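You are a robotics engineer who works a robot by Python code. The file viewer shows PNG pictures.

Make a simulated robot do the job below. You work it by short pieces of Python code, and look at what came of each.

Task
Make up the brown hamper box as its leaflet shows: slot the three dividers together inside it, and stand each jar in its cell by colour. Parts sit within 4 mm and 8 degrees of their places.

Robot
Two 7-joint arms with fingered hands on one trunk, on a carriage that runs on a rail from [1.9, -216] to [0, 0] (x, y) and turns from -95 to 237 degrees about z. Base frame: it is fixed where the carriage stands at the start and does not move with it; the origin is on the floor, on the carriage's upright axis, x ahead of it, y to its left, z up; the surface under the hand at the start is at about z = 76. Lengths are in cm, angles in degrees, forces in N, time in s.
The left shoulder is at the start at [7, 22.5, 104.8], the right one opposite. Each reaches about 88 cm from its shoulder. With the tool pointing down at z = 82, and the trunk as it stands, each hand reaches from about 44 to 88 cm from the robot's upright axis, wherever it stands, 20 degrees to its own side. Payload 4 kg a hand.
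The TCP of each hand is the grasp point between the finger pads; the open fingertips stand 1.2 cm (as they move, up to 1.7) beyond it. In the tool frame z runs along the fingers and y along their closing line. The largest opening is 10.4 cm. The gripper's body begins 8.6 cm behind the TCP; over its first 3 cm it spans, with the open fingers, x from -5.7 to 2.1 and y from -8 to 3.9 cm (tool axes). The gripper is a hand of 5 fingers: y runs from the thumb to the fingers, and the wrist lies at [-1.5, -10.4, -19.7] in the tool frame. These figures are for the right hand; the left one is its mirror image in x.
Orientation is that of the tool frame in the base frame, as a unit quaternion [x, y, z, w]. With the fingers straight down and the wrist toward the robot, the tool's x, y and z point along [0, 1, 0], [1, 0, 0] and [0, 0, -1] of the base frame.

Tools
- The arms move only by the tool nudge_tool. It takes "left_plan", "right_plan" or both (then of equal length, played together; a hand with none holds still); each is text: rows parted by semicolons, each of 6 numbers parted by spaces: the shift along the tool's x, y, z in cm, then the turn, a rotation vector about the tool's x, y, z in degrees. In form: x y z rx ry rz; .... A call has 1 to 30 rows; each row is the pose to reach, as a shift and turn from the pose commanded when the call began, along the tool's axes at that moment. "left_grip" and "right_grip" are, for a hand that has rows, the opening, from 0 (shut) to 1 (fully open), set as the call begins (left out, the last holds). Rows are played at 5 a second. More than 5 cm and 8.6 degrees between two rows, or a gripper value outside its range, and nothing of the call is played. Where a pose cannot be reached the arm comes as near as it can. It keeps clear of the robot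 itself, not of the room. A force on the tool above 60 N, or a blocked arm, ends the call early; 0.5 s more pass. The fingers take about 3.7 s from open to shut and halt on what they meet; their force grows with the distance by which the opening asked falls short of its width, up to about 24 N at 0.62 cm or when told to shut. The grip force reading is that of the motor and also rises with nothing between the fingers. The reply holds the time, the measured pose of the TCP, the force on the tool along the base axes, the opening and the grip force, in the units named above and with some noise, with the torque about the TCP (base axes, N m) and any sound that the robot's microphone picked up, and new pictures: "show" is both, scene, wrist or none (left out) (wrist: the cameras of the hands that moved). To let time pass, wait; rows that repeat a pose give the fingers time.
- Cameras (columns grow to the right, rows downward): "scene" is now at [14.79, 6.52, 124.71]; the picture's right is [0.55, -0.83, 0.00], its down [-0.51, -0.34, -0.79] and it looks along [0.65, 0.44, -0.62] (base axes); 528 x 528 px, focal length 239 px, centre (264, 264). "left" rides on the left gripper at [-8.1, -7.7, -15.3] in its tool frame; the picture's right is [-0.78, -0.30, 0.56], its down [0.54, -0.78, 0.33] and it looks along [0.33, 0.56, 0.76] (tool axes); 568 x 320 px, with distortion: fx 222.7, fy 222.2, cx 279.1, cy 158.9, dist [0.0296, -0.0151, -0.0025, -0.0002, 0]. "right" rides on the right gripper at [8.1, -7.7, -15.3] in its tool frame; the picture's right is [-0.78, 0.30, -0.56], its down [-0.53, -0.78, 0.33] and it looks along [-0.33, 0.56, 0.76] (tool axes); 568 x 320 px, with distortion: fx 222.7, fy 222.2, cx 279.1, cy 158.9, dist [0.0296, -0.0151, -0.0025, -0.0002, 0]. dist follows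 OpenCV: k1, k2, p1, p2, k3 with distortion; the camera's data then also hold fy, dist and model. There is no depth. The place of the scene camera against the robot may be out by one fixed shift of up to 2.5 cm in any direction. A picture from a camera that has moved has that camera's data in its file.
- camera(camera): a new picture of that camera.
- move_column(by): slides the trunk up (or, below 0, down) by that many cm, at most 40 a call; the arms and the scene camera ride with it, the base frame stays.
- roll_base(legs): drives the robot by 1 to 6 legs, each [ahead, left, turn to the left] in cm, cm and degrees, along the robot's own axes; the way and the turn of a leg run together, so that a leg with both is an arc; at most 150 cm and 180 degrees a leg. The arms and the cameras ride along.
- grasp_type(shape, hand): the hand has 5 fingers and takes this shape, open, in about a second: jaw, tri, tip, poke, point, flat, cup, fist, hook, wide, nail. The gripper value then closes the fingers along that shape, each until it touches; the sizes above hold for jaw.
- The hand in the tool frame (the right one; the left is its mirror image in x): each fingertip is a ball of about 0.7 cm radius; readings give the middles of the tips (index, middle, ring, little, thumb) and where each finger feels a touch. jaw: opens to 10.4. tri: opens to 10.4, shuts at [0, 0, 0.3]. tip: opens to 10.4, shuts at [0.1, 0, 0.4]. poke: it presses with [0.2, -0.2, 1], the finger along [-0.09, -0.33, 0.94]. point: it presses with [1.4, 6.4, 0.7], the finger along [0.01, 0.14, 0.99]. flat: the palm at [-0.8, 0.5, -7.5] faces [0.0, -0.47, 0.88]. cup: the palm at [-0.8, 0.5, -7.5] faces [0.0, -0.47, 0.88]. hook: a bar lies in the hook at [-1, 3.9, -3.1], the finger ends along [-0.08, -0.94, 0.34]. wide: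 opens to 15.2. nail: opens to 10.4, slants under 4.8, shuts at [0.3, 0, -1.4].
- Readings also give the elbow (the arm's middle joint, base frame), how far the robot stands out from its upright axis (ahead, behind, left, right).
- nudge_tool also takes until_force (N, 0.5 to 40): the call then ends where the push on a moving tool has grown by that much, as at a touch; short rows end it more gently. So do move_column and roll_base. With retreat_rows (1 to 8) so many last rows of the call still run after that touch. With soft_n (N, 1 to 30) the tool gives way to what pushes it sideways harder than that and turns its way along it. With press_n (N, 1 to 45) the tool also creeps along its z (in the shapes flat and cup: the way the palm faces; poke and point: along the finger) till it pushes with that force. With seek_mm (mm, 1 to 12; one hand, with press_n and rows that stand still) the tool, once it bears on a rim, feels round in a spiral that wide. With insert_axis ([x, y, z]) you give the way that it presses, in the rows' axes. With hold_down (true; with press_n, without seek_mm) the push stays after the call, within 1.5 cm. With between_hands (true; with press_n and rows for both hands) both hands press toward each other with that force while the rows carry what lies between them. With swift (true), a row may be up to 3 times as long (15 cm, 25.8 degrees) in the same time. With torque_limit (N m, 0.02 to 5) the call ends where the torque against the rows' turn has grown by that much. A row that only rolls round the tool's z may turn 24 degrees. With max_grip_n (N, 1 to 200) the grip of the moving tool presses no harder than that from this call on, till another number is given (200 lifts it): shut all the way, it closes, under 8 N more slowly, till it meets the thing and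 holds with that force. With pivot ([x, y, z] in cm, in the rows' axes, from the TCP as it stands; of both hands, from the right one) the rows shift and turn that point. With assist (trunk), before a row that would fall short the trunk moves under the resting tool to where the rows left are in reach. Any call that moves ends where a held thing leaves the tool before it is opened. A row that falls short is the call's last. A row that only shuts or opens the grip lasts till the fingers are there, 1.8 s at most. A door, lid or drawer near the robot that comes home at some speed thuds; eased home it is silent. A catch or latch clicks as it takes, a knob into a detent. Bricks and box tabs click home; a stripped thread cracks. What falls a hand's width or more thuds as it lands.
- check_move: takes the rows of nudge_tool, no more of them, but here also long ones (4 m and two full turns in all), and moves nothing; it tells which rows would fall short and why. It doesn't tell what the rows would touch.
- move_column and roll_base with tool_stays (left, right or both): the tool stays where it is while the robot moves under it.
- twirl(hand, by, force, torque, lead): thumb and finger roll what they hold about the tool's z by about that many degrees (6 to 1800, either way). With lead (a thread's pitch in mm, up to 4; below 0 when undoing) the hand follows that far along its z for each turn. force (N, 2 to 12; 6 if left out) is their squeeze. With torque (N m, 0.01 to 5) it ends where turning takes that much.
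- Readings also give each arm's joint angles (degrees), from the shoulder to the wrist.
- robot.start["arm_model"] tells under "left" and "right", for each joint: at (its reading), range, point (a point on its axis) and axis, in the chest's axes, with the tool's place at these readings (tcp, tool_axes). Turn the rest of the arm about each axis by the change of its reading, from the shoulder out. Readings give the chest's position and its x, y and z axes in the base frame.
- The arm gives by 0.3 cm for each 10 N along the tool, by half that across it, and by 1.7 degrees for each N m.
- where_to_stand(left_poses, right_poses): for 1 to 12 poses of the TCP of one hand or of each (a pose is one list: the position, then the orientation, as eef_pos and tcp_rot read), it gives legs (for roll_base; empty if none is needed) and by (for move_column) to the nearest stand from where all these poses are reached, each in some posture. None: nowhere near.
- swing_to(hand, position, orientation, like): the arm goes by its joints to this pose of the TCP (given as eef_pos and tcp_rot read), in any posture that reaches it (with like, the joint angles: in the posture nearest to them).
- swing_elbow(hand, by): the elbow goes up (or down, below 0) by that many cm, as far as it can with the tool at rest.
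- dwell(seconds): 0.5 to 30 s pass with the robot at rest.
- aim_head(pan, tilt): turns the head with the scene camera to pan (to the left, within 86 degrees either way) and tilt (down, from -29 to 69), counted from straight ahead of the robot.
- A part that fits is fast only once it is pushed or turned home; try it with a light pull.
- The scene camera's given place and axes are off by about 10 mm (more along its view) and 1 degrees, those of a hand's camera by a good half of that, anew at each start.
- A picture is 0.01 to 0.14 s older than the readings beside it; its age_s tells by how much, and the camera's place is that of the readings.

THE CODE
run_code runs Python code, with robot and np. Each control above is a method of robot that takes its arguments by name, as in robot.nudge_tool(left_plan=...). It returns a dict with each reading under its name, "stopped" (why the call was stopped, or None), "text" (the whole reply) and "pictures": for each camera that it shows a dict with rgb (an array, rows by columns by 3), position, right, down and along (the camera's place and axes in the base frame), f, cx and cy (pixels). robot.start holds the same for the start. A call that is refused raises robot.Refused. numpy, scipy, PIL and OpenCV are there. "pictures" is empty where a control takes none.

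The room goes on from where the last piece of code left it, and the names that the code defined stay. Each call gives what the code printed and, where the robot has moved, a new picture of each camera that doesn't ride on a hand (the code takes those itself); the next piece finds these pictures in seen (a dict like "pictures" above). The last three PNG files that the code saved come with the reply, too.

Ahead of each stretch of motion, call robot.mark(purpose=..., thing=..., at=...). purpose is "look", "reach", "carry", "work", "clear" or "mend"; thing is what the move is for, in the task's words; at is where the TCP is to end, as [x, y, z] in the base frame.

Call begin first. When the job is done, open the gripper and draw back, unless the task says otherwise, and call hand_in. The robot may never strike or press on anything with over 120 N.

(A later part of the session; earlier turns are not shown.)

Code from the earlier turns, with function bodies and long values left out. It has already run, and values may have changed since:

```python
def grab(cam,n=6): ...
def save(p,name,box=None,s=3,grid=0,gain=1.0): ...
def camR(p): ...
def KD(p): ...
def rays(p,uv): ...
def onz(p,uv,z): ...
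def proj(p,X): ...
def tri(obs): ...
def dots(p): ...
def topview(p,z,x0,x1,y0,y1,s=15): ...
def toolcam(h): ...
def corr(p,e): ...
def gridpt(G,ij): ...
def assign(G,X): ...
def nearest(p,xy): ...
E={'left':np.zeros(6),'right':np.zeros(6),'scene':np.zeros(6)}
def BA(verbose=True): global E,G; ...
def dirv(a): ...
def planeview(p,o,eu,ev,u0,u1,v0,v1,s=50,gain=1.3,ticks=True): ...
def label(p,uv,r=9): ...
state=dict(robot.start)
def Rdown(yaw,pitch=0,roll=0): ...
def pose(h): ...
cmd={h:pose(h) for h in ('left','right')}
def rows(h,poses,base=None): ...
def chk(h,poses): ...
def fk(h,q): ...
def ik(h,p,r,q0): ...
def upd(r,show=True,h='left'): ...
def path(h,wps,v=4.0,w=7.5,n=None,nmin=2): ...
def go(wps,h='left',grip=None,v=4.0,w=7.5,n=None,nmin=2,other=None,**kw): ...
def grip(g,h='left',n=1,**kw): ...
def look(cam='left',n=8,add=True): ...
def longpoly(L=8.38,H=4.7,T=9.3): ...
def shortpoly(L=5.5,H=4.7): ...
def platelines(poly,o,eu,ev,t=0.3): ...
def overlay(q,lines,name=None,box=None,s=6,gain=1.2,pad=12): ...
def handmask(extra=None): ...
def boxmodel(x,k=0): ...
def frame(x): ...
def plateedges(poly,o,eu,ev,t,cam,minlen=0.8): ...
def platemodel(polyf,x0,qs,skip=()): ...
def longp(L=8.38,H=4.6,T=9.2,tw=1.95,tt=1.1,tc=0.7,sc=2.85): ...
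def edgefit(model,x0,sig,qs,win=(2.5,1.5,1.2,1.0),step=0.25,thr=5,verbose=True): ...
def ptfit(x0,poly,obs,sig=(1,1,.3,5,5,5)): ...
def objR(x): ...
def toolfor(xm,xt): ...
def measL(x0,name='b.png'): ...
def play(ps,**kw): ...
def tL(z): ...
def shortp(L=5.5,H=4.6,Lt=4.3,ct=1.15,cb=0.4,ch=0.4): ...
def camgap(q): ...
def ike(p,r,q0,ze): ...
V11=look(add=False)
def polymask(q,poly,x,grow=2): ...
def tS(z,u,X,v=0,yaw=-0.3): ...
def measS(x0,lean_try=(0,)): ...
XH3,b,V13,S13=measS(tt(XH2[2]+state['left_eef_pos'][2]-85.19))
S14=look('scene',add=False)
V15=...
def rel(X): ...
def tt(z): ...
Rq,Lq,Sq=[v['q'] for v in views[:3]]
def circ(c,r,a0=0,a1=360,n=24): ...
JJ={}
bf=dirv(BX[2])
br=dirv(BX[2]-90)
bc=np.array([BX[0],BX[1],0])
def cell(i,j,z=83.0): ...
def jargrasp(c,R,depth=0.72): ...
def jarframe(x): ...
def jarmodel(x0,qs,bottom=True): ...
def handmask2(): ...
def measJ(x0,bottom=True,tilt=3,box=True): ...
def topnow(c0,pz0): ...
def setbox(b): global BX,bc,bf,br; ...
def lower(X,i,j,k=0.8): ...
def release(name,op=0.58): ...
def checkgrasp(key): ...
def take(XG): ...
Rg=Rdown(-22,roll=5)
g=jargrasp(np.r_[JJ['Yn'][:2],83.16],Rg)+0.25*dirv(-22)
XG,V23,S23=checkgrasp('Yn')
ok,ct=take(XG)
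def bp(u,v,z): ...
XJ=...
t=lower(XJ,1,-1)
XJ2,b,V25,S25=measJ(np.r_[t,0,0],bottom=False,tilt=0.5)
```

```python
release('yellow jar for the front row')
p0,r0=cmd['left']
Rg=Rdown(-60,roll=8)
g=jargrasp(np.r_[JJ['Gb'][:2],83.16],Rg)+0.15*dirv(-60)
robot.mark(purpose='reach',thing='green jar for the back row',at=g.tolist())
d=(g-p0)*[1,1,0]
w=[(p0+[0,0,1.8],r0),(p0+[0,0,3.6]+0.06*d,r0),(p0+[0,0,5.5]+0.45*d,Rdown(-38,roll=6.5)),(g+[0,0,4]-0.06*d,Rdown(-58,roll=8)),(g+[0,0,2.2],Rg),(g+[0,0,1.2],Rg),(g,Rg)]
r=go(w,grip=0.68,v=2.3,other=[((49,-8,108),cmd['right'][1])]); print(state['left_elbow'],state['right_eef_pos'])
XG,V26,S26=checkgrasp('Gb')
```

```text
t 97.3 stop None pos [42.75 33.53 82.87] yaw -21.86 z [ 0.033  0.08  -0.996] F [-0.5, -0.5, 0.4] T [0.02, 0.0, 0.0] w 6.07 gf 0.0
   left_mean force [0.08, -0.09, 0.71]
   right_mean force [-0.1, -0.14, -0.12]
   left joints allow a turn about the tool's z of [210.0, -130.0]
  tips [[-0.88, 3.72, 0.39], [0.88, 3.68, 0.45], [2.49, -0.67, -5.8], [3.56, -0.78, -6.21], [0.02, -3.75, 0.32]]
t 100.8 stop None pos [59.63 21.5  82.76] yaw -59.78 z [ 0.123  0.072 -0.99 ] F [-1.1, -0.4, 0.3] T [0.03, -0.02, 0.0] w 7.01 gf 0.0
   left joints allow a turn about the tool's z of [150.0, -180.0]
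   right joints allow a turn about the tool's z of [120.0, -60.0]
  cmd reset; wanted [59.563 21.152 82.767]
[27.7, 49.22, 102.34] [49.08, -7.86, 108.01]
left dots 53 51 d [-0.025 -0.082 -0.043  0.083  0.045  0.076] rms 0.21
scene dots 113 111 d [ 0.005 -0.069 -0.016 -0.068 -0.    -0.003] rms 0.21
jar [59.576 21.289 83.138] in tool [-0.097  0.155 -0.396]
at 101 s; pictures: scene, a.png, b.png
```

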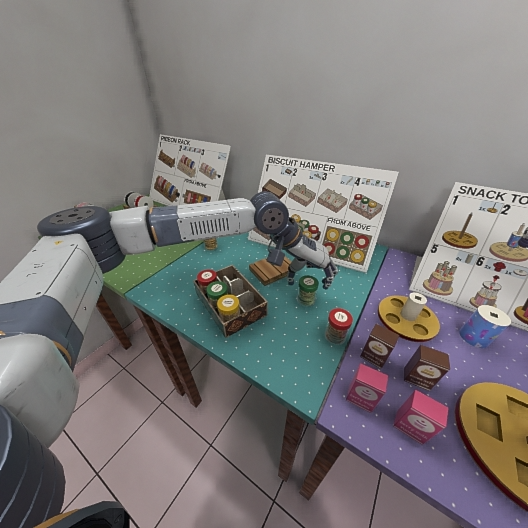

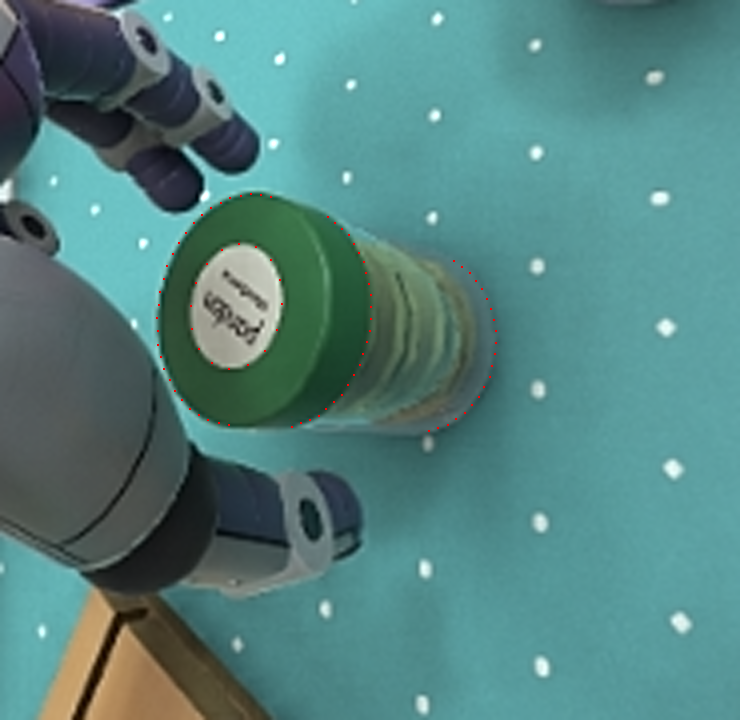

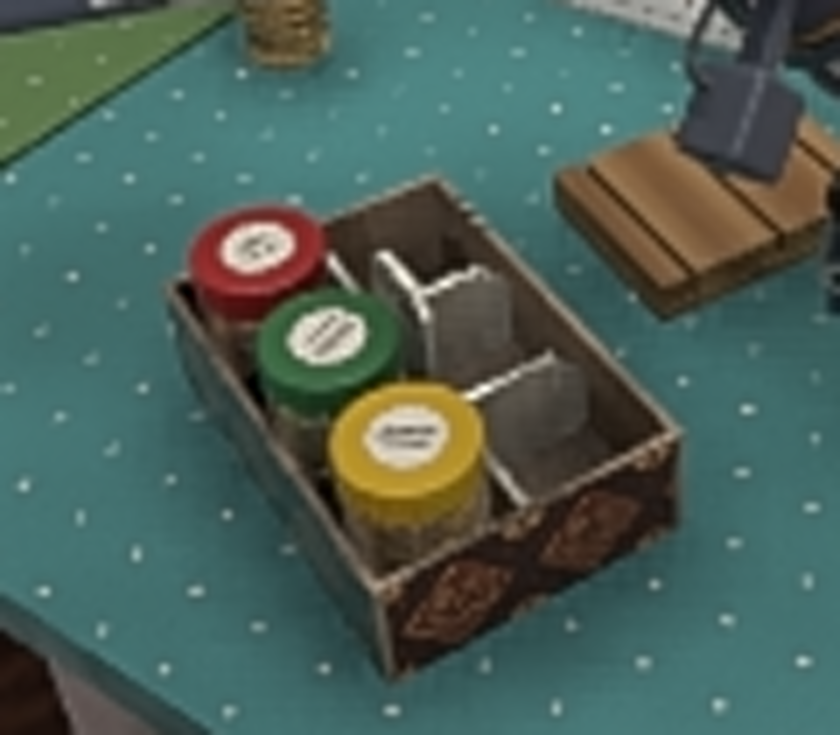

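```python
ok,ct=take(XG); ct[0]=0.0; ct[1]=-0.15
if ok:
    g=cmd['left'][0]
    Re=Rdown(-96,roll=8); off=-Re.apply(ct); e=cell(0,1,88.9)+0.35*bf+off
    robot.mark(purpose='carry',thing='green jar for the back row',at=(cell(0,1,83.5)+off).tolist())
    d=(e-g)*[1,1,0]
    w=[(g+[0,0,2],Rg),(g+[0,0,5]+0.08*d,Rdown(-63,roll=8)),(g+[0,0,7.2]+0.42*d,Rdown(-78,roll=8)),(e+[0,0,0.9]+2.3*bf+0.8*br,Rdown(-94,roll=8)),(e,Re)]
    r=go(w,v=2.1); p_,R_=pose('left'); print(camgap(np.array(state['left_joint angles'])))
    XJ,b,V27,S27=measJ(np.r_[p_+R_.apply(ct),0,0])
    save(S27['p'],'a.png',(245,150,405,280),7)
```

```text
t 102.7 stop None pos [59.62 21.52 82.77] yaw -59.79 z [ 0.124  0.071 -0.99 ] F [0.3, 0.3, -0.1] T [-0.01, 0.03, -0.05] w 4.14 gf 14.4
   left_mean force [0.07, -0.01, 0.16]
   left_touch [[-0.79, 2.36, 0.38], [0.72, 2.39, 0.23], None, None, [-0.06, -2.54, 0.24]]
   right_mean force [-0.04, 0.0, -0.09]
   left joints allow a turn about the tool's z of [150.0, -180.0]
  tips [[-0.9, 2.78, 0.35], [0.86, 2.64, 0.34], [2.51, -0.68, -6.09], [3.61, -0.88, -6.69], [0.0, -3.06, 0.28]]
t 105.7 stop None pos [50.49 36.12 88.48] yaw -96.11 z [ 0.141 -0.019 -0.99 ] F [-0.3, 0.4, -1.8] T [0.0, -0.02, -0.01] w 4.13 gf 14.3
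   left_touch [[-0.8, 2.32, 0.36], [0.67, 2.18, 0.31], None, None, [0.01, -2.56, 0.3]]
   left joints allow a turn about the tool's z of [110.0, -220.0]
5.891721615590957
left dots 64 64 d [ 0.008  0.009 -0.023 -0.039 -0.033  0.046] rms 0.24
scene dots 122 120 d [-0.015 -0.054 -0.018 -0.052  0.01  -0.016] rms 0.19
fit [50.307 36.234 88.879 -0.387  0.542] 
 sd [0.021 0.018 0.026 0.384 0.356] n [65, 93] med px 0.17
box [ 47.447  37.769 -21.881] top rel 0.36 3.23 z 88.88 | bottom rel 0.41 3.16 z 81.68
at 106 s; pictures: scene, b.png, c.png, a.png
```

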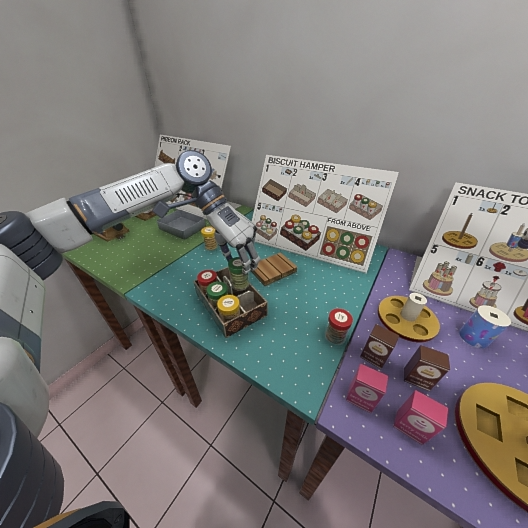

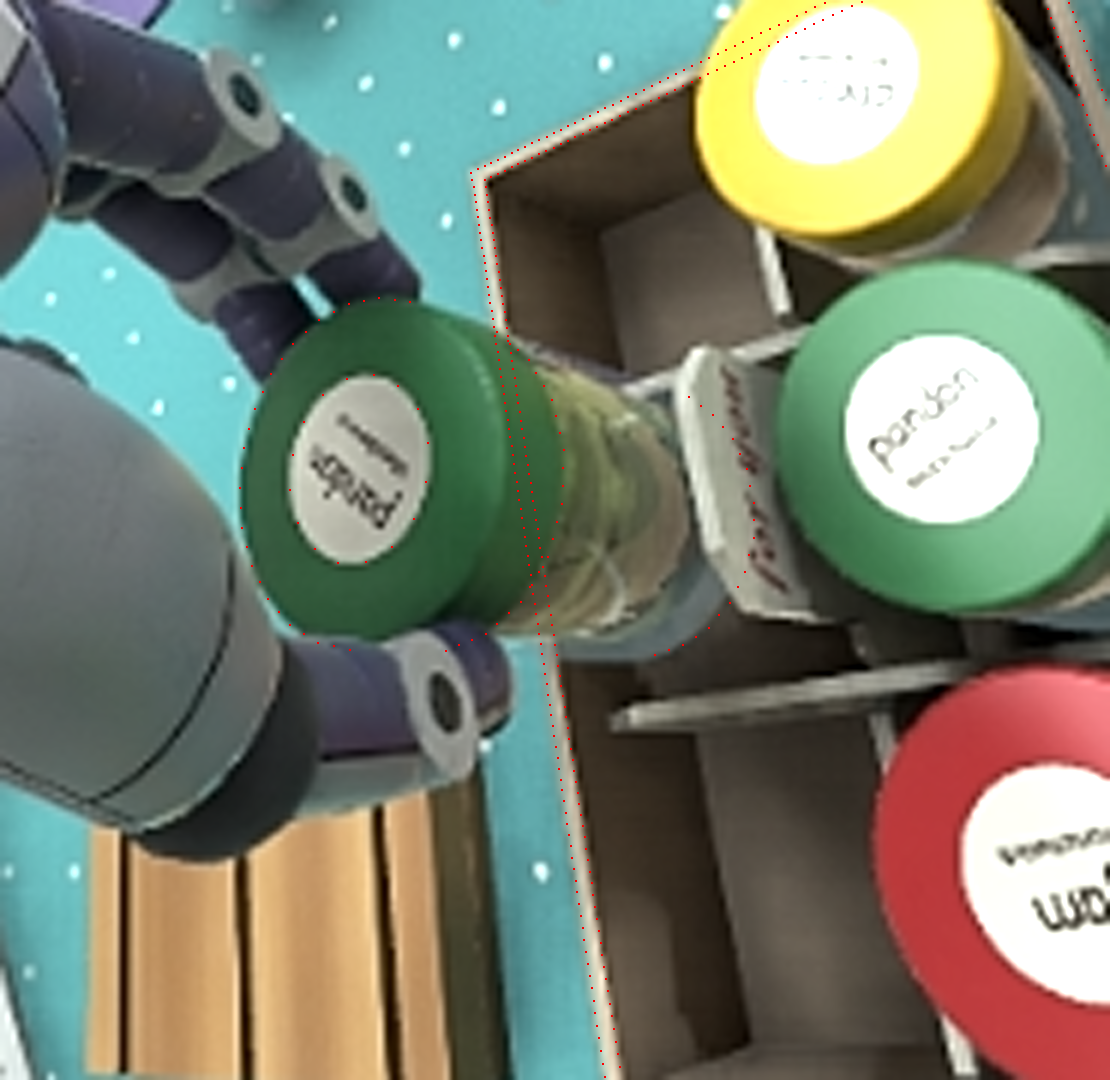

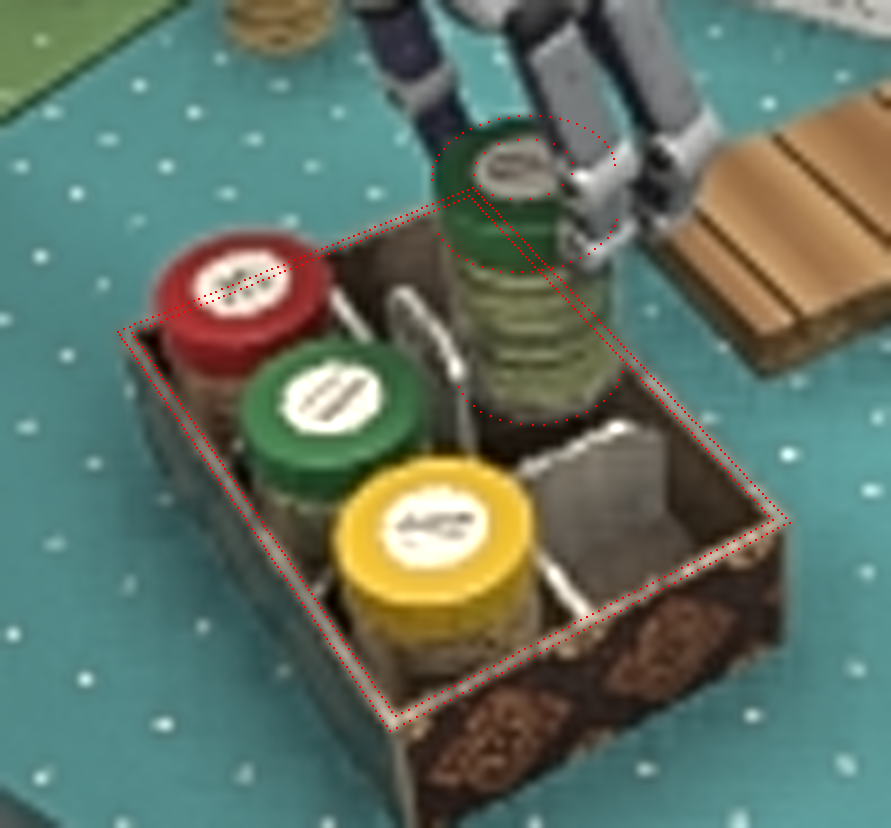

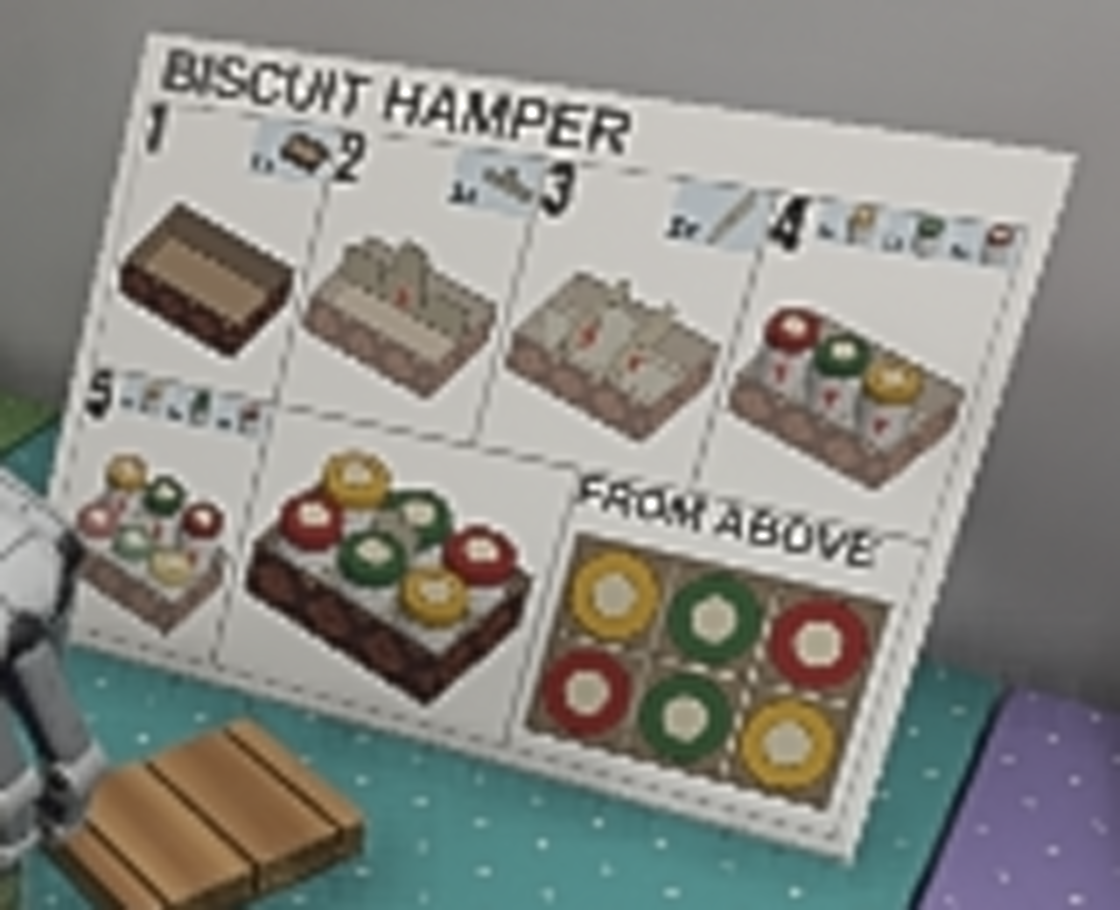

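```python
print(cmd['left'][0],pose('left')[0])
setbox(b)
t=lower(XJ,0,1)
XJ2,b,V28,S28=measJ(np.r_[t,0,0],bottom=False,tilt=0.5)
```

```text
[50.501 36.39  88.518] [50.49 36.12 88.48]
t 109.7 stop stopped in row 16 (left hand): the force on the tool changed by as much as was asked; the commanded pose now lies on the row's line, as far along as the tool got pos [50.23 36.63 83.1 ] yaw -96.00 z [ 0.147 -0.02  -0.989] F [0.3, 0.8, 0.7] T [-0.03, -0.02, 0.0] w 4.09 gf 14.1
   left_touch [[-0.84, 2.28, 0.45], [0.79, 2.25, 0.4], None, None, [0.0, -2.55, 0.28]]
   left joints allow a turn about the tool's z of [110.0, -220.0]
   stopped in row 16 (left hand) the force on the tool changed by as much as was asked; the commanded pose now lies on the row's line, as far along as the tool got
  cmd reset; wanted [50.336 36.846 83.011]
top now [50.044 36.743 83.497]
left dots 61 52 d [ 0.051 -0.046  0.077  0.036  0.036  0.068] rms 0.25
scene dots 120 119 d [-0.01  -0.021 -0.012 -0.023  0.004 -0.011] rms 0.19
fit [50.088 36.699 83.563  0.097  0.113] 
 sd [0.027 0.022 0.033 0.444 0.43 ] n [47, 68] med px 0.15
box [ 47.454  37.771 -21.879] top rel 0.01 2.84 z 83.56 | bottom rel 0.00 2.83 z 76.36
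at 110 s; pictures: scene, b.png, c.png
```

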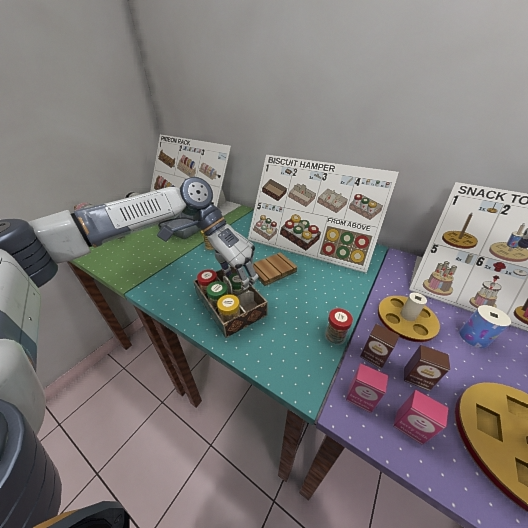

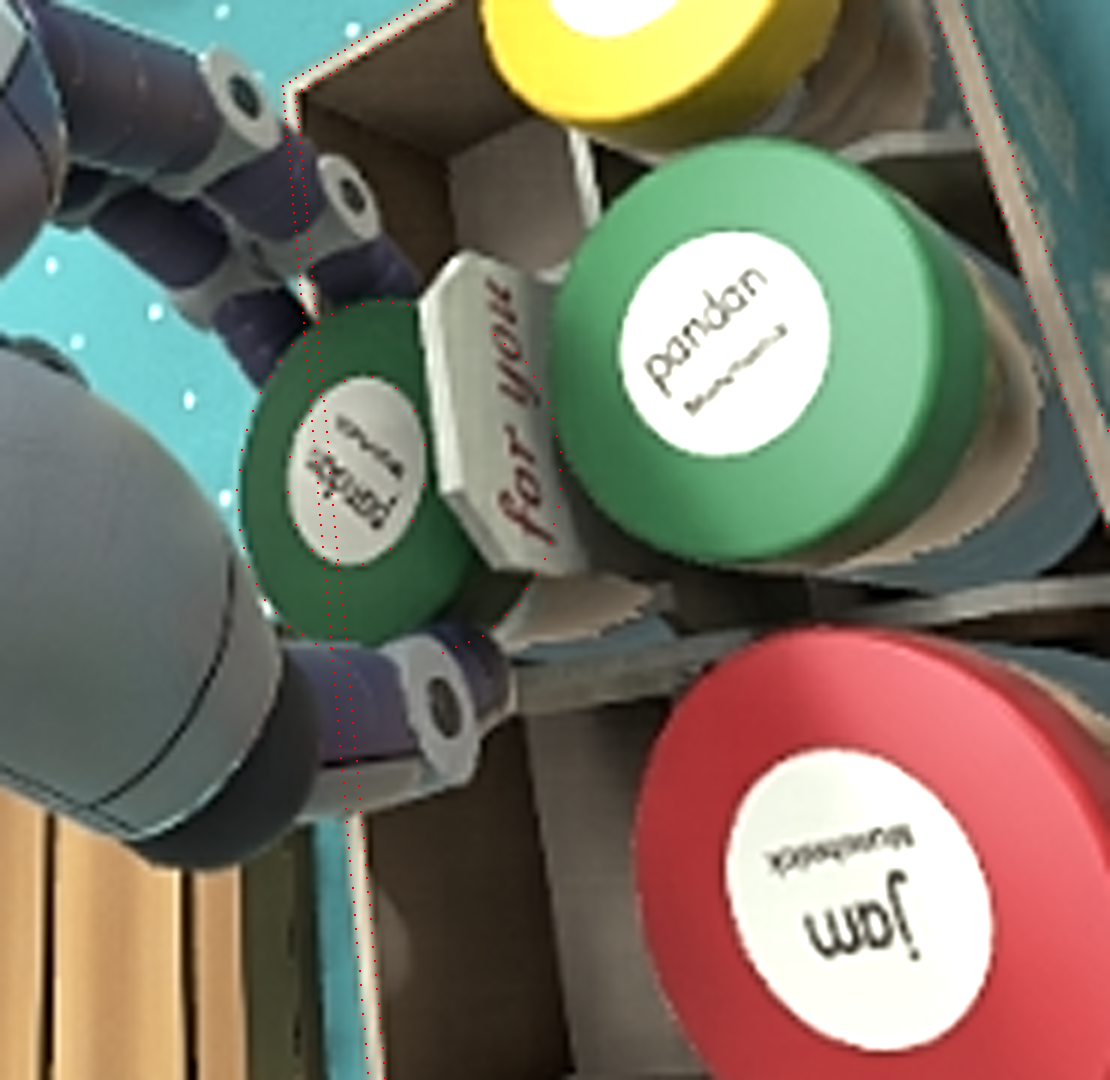

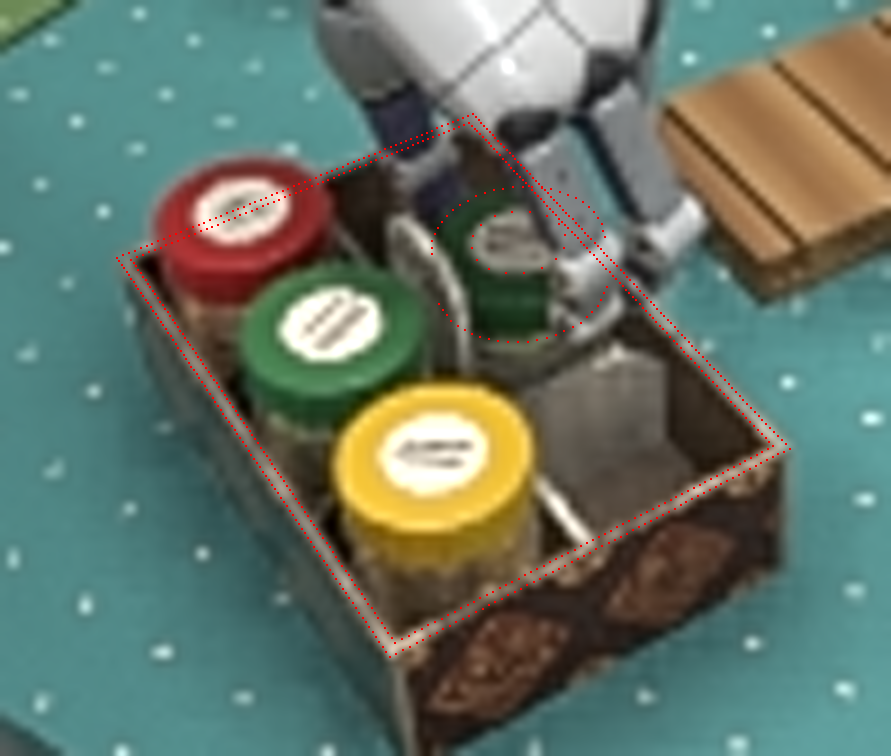

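```python
p0,r0=cmd['left']
Rg=Rdown(-40,roll=12)
g=jargrasp(np.r_[JJ['Rr'][:2],83.2],Rg)+0.15*dirv(-40)
d=(g-p0)*[1,1,0]
w=[(p0+[0,0,1.8]+0.1*bf,r0),(p0+[0,0,4.2]+0.6*bf+0.02*d,r0),(p0+[0,0,6.3]+0.3*d+0.5*bf,Rdown(-82,roll=9)),(g+[0,0,4.2]-0.05*d,Rdown(-43,roll=12)),(g+[0,0,2.2],Rg),(g+[0,0,1.2],Rg),(g,Rg)]
Re=Rdown(17,roll=12)
c=chk('left',path('left',w,v=2.3)+[(g+[0,0,6],Rg),(cell(1,1,88.5),Re),(cell(1,1,83),Re)])
if 'every row is in reach' in c['text']:
    release('green jar for the back row')
    robot.mark(purpose='reach',thing='red jar for the back row',at=g.tolist())
    r=go(w,grip=0.68,v=2.3); print(state['left_elbow'])
    XG,V29,S29=checkgrasp('Rr')
```

```text
left every row is in reach
left fingertips at the last pose, as now bent (base frame): [[50.9, 31.4, 82.4], [50.3, 33.0, 82.8], [47.4, 32.3, 89.9], [46.9, 33.2, 90.6], [45.1, 30.5, 82.7]]
t 111.0 stop None pos [50.24 36.63 83.07] yaw -95.99 z [ 0.147 -0.018 -0.989] F [-0.7, 0.1, -0.1] T [-0.02, -0.07, -0.01] w 6.03 gf 0.0
   left_mean force [-0.07, 0.16, -0.02]
   right_mean force [-0.04, 0.07, 0.04]
   left joints allow a turn about the tool's z of [110.0, -220.0]
  tips [[-0.97, 3.77, 0.41], [0.85, 3.64, 0.4], [2.56, -0.7, -5.72], [3.73, -0.8, -6.44], [-0.01, -3.76, 0.27]]
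t 115.0 stop None pos [53.13 10.65 82.79] yaw -40.00 z [ 0.133  0.163 -0.978] F [0.1, 0.4, 0.5] T [0.01, 0.03, -0.03] w 6.97 gf 0.1
   left joints allow a turn about the tool's z of [200.0, -130.0]
[32.1, 45.28, 102.69]
left dots 31 30 d [-0.042  0.056 -0.025 -0.098  0.016 -0.024] rms 0.20
scene dots 85 84 d [-0.042 -0.077 -0.022 -0.061  0.031 -0.045] rms 0.17
jar [53.106 10.721 83.132] in tool [ 0.11  -0.065 -0.326]
at 115 s; pictures: scene, a.png, b.png
```

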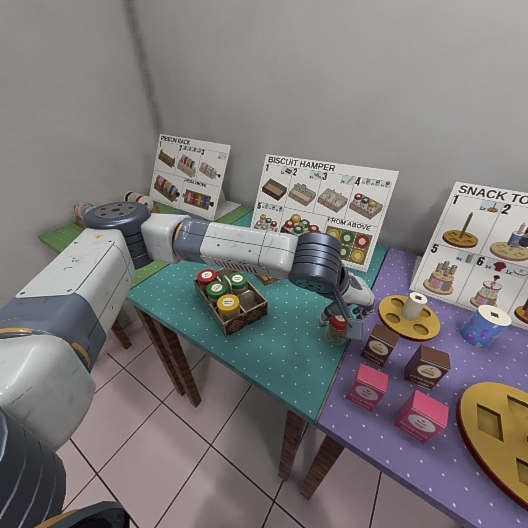

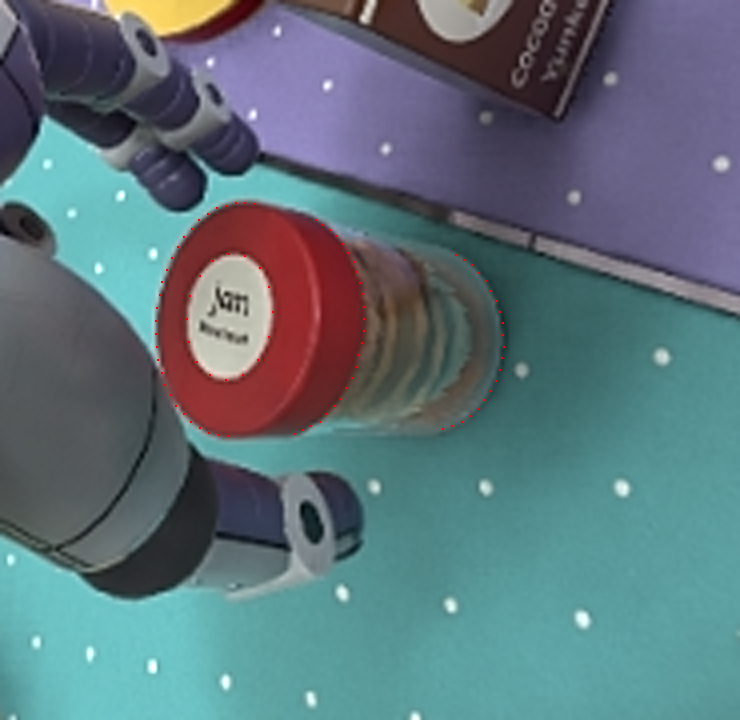

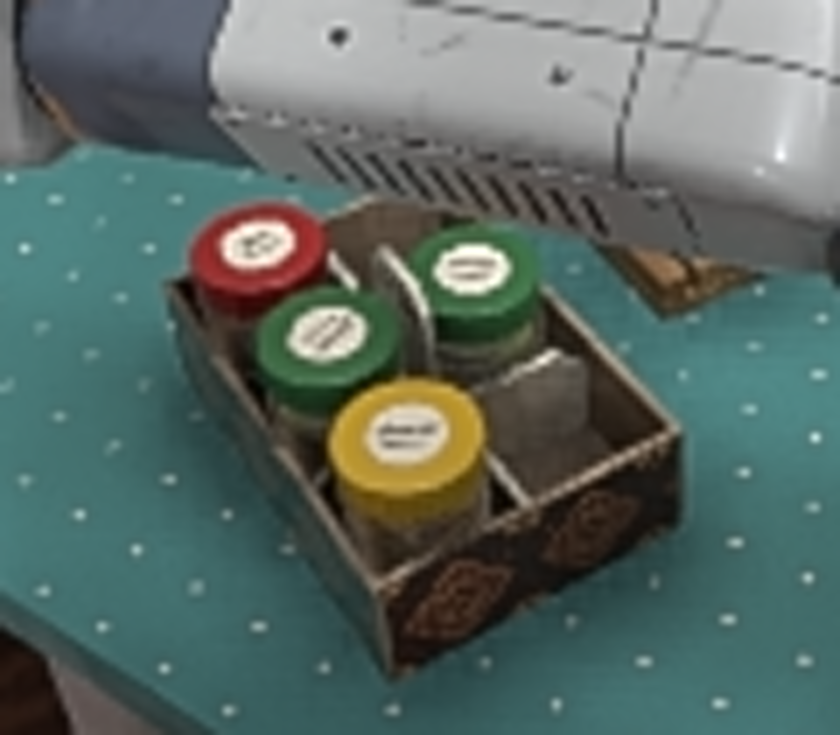

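```python
ok,ct=take(XG); ct[0]=0.08; ct[1]=-0.15
if ok:
    g=cmd['left'][0]
    Re=Rdown(17,roll=12); off=-Re.apply(ct); e=cell(1,1,88.9)+0.08*bf+0.08*br+off
    robot.mark(purpose='carry',thing='red jar for the back row',at=(cell(1,1,83.5)+off).tolist())
    d=(e-g)*[1,1,0]
    w=[(g+[0,0,2],Rg),(g+[0,0,5]+0.08*d,Rdown(-35,roll=12)),(g+[0,0,8]+0.5*d,Rdown(-10,roll=12)),(e+[0,0,1.9]-0.07*d,Rdown(14,roll=12)),(e+[0,0,0.8],Re),(e,Re)]
    r=go(w,v=2.2); p_,R_=pose('left'); print(cmd['left'][0],state['left_joint angles'])
    XJ,b,V30,S30=measJ(np.r_[p_+R_.apply(ct),0,0])
```

```text
t 116.9 stop None pos [53.14 10.65 82.76] yaw -40.00 z [ 0.133  0.163 -0.978] F [-0.9, 0.6, 0.8] T [0.01, 0.01, 0.05] w 4.15 gf 14.3
   left_mean force [-0.05, -0.13, -0.01]
   left_touch [[-0.86, 2.28, 0.27], [0.72, 2.31, 0.44], None, None, [-0.03, -2.61, 0.32]]
   right_mean force [0.11, -0.06, 0.22]
   left joints allow a turn about the tool's z of [200.0, -130.0]
  tips [[-0.88, 2.72, 0.43], [0.95, 2.73, 0.37], [2.37, -0.61, -6.1], [3.6, -0.72, -6.73], [0.03, -3.14, 0.35]]
t 120.5 stop None pos [48.27 31.33 88.37] yaw 16.74 z [-0.057  0.203 -0.977] F [-0.8, -0.7, -0.4] T [-0.03, -0.01, 0.04] w 4.11 gf 14.3
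   left_touch [[-0.73, 2.3, 0.47], [0.72, 2.35, 0.42], None, None, [-0.08, -2.62, 0.27]]
   left joints allow a turn about the tool's z of [230.0, -110.0]
[48.196 31.316 88.535] [93.0, 66.6, -86.4, 128.4, 55.9, -96.1, 71.1]
left dots 111 109 d [-0.09  -0.025 -0.07  -0.061  0.098  0.022] rms 0.21
scene dots 131 129 d [-0.009 -0.098 -0.02  -0.093  0.008 -0.024] rms 0.20
fit [48.212 31.437 88.87   0.225 -0.517] 
 sd [0.02  0.039 0.041 0.271 0.3  ] n [72, 82] med px 0.18
box [ 47.463  37.768 -21.88 ] top rel 5.60 3.05 z 88.87 | bottom rel 5.57 3.12 z 81.67
at 120 s; pictures: scene, b.png, c.png
```

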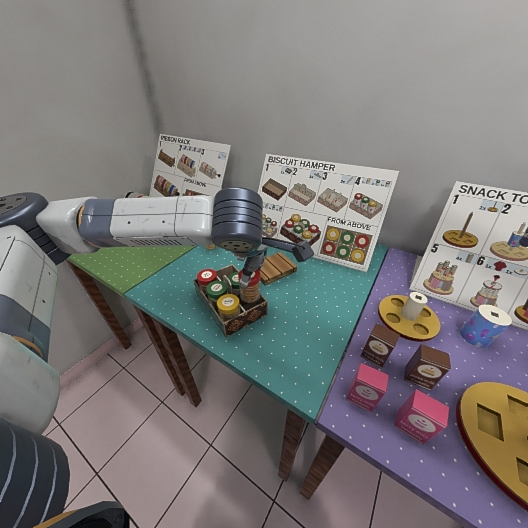

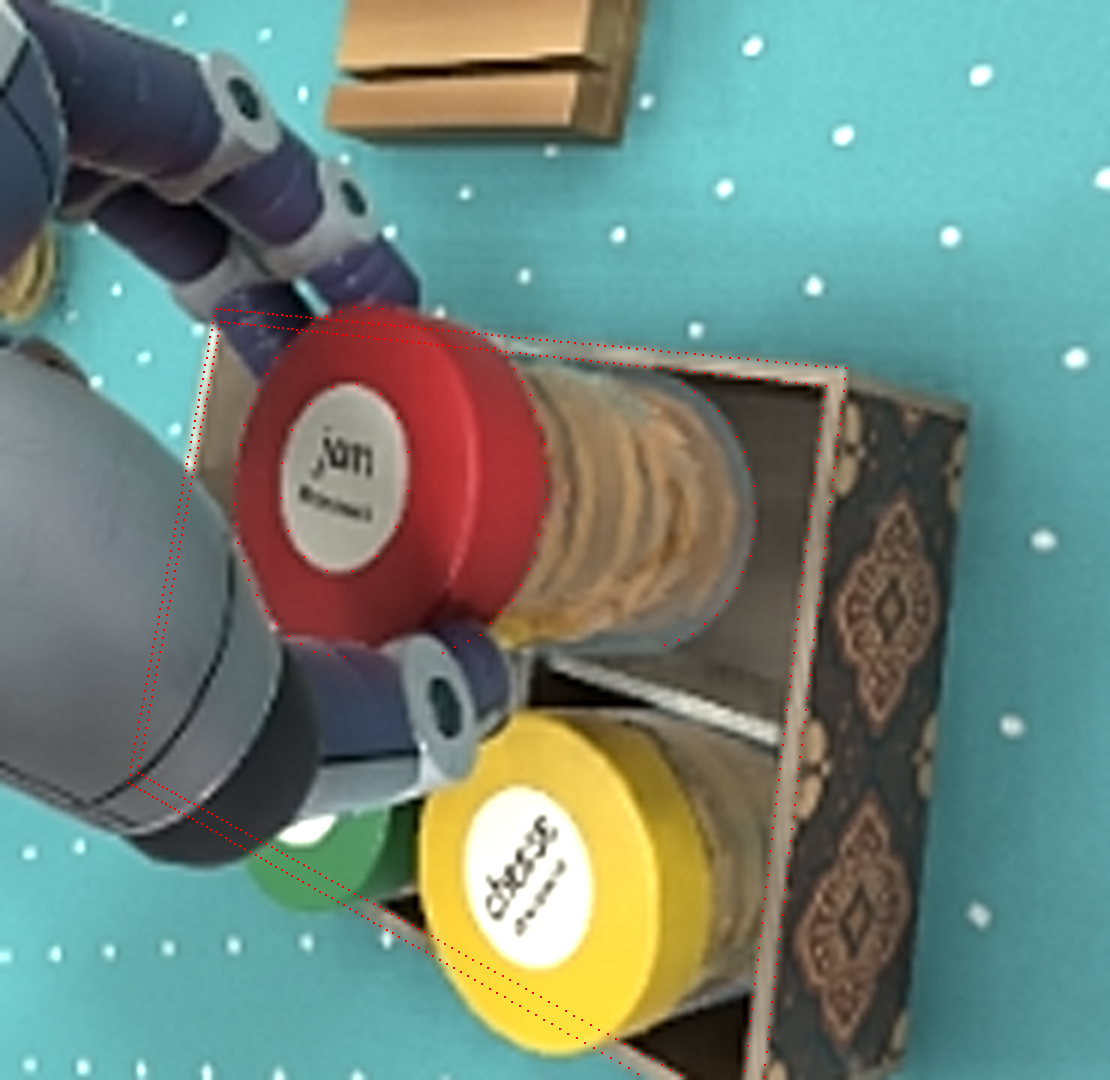

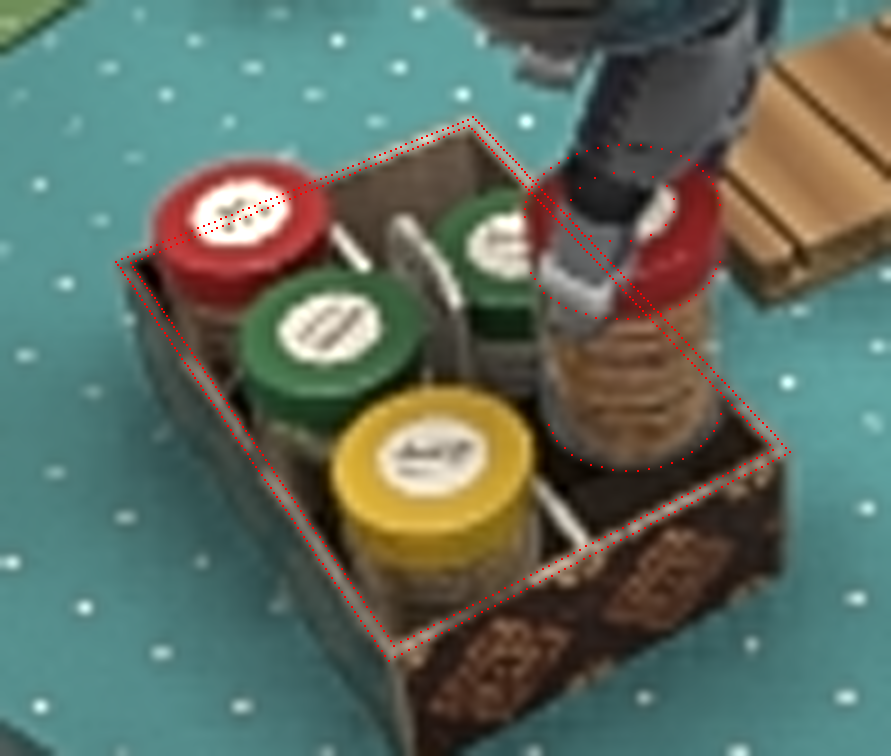

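```python
setbox(b)
t=lower(XJ,1,1)
XJ2,b,V31,S31=measJ(np.r_[t,0,0],bottom=False,tilt=0.5)
```

```text
t 124.0 stop None pos [48.06 31.23 83.08] yaw 16.79 z [-0.066  0.208 -0.976] F [0.6, 0.6, 2.0] T [-0.02, -0.03, -0.03] w 4.1 gf 13.4
   left_touch [[-0.76, 2.34, 0.42], [0.71, 2.35, 0.41], None, None, [-0.02, -2.62, 0.34]]
   left joints allow a turn about the tool's z of [240.0, -100.0]
top now [48.006 31.335 83.581]
left dots 85 82 d [-0.118 -0.005  0.015 -0.018  0.12   0.08 ] rms 0.23
scene dots 114 113 d [-0.023 -0.118 -0.015 -0.116  0.019 -0.019] rms 0.18
fit [47.945 31.416 83.53   0.145 -0.034] 
 sd [0.021 0.043 0.046 0.4   0.458] n [50, 69] med px 0.18
box [ 47.466  37.772 -21.913] top rel 5.72 2.82 z 83.53 | bottom rel 5.70 2.82 z 76.33
at 124 s; pictures: scene, b.png, c.png
```

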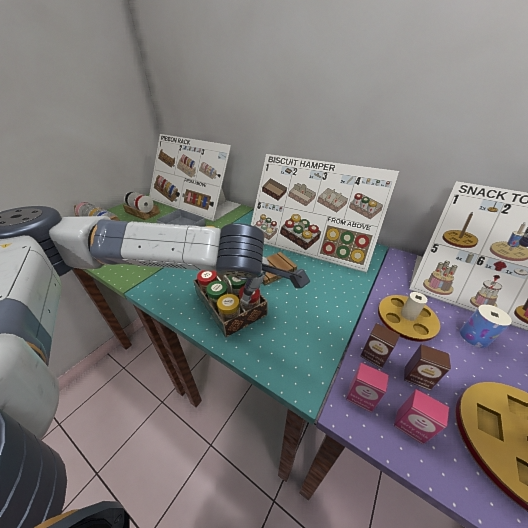

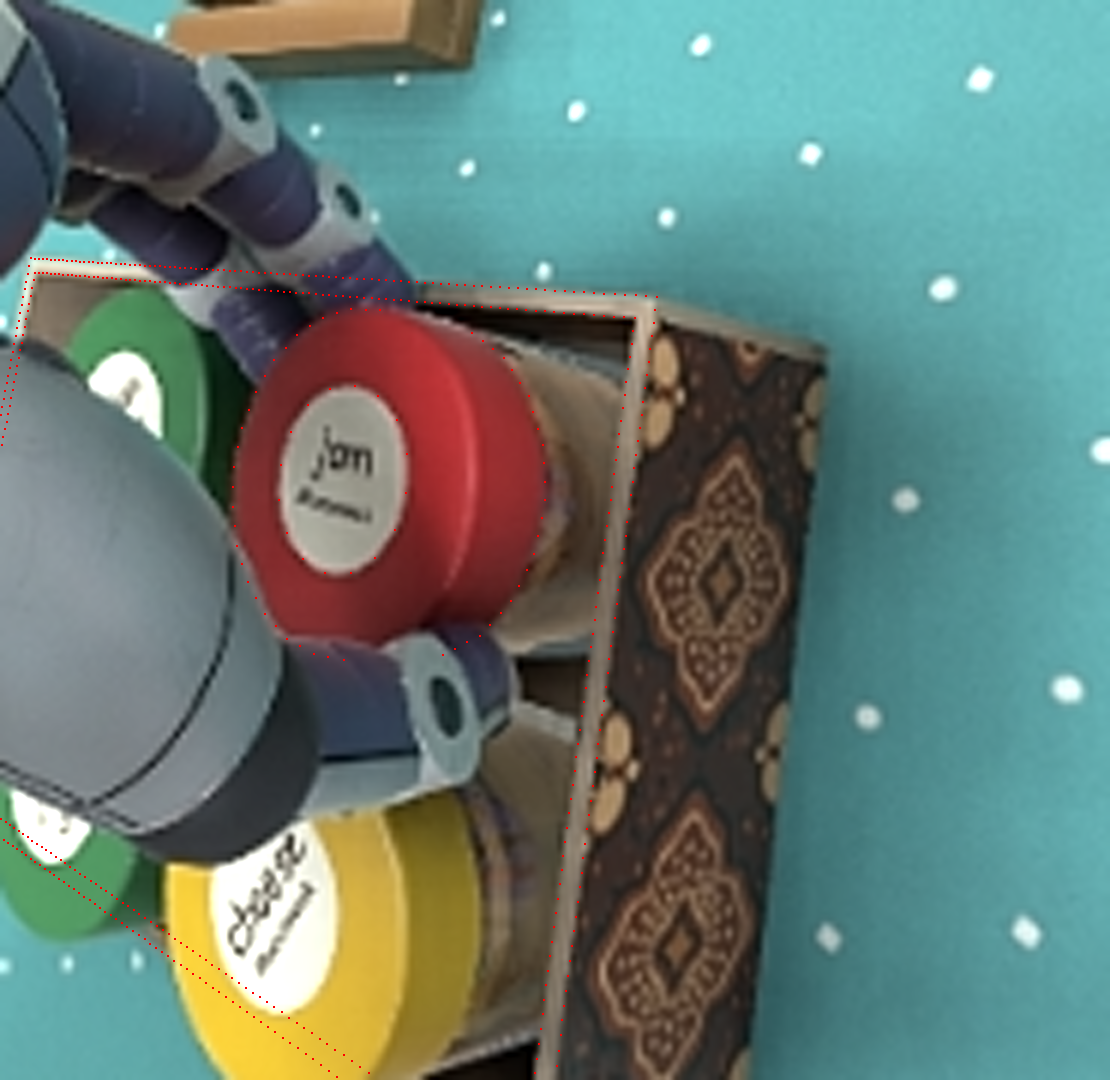

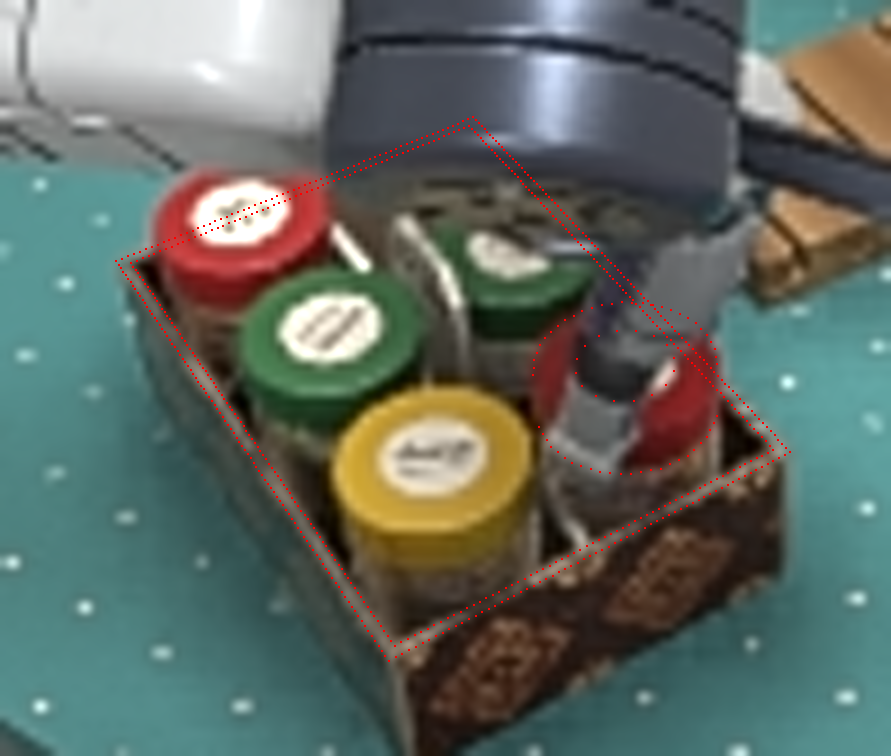

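```python
x0=np.r_[JJ['Yf'][:2],83.14,0,0]; qs=[S14['q'],Sq]
XY=edgefit(jarmodel(x0,qs,False),x0,[.4,.4,.02,.05,.05],qs,win=(1.5,1),thr=3); JJ['Yf'][:2]=XY[:2]
p0,r0=cmd['left']
Rg=Rdown(-25,roll=-10)
g=jargrasp(np.r_[JJ['Yf'][:2],83.2],Rg)+0.15*dirv(-25)
d=(g-p0)*[1,1,0]; out=(br+bf)/np.sqrt(2)
w=[(p0+[0,0,1.8]+0.15*out,r0),(p0+[0,0,4.0]+0.5*out,r0),(p0+[0,0,6]+0.15*d+out,Rdown(11,roll=9)),(p0+[0,0,6.5]+0.5*d,Rdown(-4,roll=1)),(g+[0,0,4.2]-0.05*d,Rdown(-23,roll=-9)),(g+[0,0,2.2],Rg),(g+[0,0,1.2],Rg),(g,Rg)]
Re=Rdown(-61,roll=-10)
qq,e_=ike(cell(-1,1,88.5),Re,np.array([85,70,-80,80,120,-80,-50.]),102); print(qq,camgap(qq))
c=chk('left',path('left',w,v=2.6)+[(g+[0,0,6],Rg),(cell(-1,1,88.5),Re),(cell(-1,1,83),Re)])
if 'every row is in reach' in c['text']:
    release('red jar for the back row',0.54)
    robot.mark(purpose='reach',thing='yellow jar for the back row',at=g.tolist())
    r=go(w,grip=0.68,v=2.6); print(state['left_elbow'])
    XG,V32,S32=checkgrasp('Yf')
```

```text
fit [64.444 60.4   83.141  0.002  0.001] 
 sd [0.052 0.055 0.02  0.05  0.05 ] n [71, 65] med px 0.14
[ 74.636  70.313 -63.22   76.594 117.516 -86.252 -51.077] 7.564709655961645
left left hand would fall short: row 16, 17, 18, 19, 20 (row 16: the arm is stretched; short by 0.7 cm and 1.0 degrees; another posture of the arm reaches the last pose; with assist the robot looks for a place from which the rows are in reach)
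left fingertips at the last pose, as now bent (base frame): [[52.9, 39.2, 82.8], [54.4, 40.0, 82.5], [55.3, 44.1, 89.1], [56.3, 44.8, 89.3], [50.8, 44.7, 82.8]]
at 124 s; pictures: scene
```

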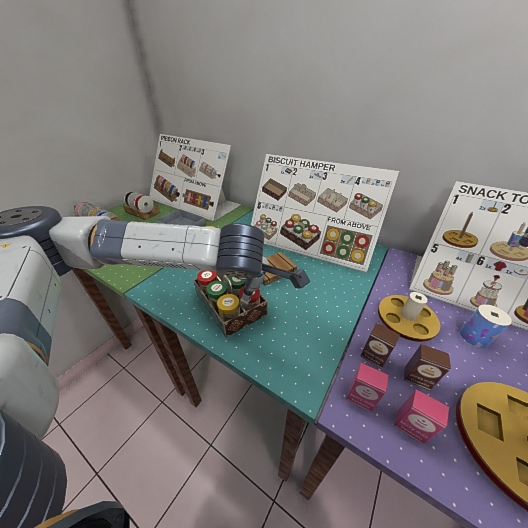

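```python
Rg=Rdown(10,roll=-10)
g=jargrasp(np.r_[JJ['Yf'][:2],83.2],Rg)+0.15*dirv(10)
d=(g-p0)*[1,1,0]
w=[(p0+[0,0,1.8]+0.15*out,r0),(p0+[0,0,4.0]+0.5*out,r0),(p0+[0,0,6]+0.15*d+out,Rdown(16,roll=9)),(p0+[0,0,6.5]+0.5*d,Rdown(13.5,roll=1)),(g+[0,0,4.2]-0.05*d,Rdown(10.5,roll=-9)),(g+[0,0,2.2],Rg),(g+[0,0,1.2],Rg),(g,Rg)]
mid=(g+cell(-1,1))/2+[0,0,8]
c=chk('left',path('left',w,v=2.6)+[(g+[0,0,6],Rg),(mid,Rdown(-25,roll=-10)),(cell(-1,1,88.5),Re),(cell(-1,1,83),Re)])
if 'every row is in reach' in c['text']:
    release('red jar for the back row',0.54)
    robot.mark(purpose='reach',thing='yellow jar for the back row',at=g.tolist())
    r=go(w,grip=0.68,v=2.6); print(state['left_elbow'])
    XG,V32,S32=checkgrasp('Yf')
```

```text
left every row is in reach
left fingertips at the last pose, as now bent (base frame): [[52.9, 39.2, 82.8], [54.4, 40.0, 82.5], [55.3, 44.1, 89.1], [56.3, 44.8, 89.3], [50.8, 44.7, 82.8]]
t 125.3 stop None pos [48.01 31.32 82.93] yaw 16.81 z [-0.069  0.207 -0.976] F [0.5, 0.4, -0.1] T [-0.01, -0.02, 0.02] w 5.7 gf 0.0
   left_mean force [0.19, 0.02, 0.73]
   right_mean force [0.25, 0.09, 0.07]
   left joints allow a turn about the tool's z of [240.0, -100.0]
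  tips [[-0.86, 3.6, 0.41], [0.93, 3.47, 0.39], [2.56, -0.6, -5.64], [3.57, -0.78, -6.33], [0.0, -3.6, 0.28]]
t 129.6 stop None pos [64.58 60.37 82.96] yaw 10.08 z [ 0.026 -0.162 -0.986] F [0.5, 0.4, 0.0] T [0.02, -0.02, -0.02] w 7.01 gf 0.0
   left joints allow a turn about the tool's z of [20.0, -90.0]
[23.51, 52.59, 102.32]
left dots 81 81 d [ 0.011  0.104 -0.001  0.065  0.007  0.057] rms 0.16
scene dots 151 147 d [-0.025 -0.053 -0.023 -0.049  0.017 -0.014] rms 0.21
jar [64.428 60.391 83.144] in tool [ 0.016 -0.147 -0.189]
at 130 s; pictures: scene, a.png, b.png
```

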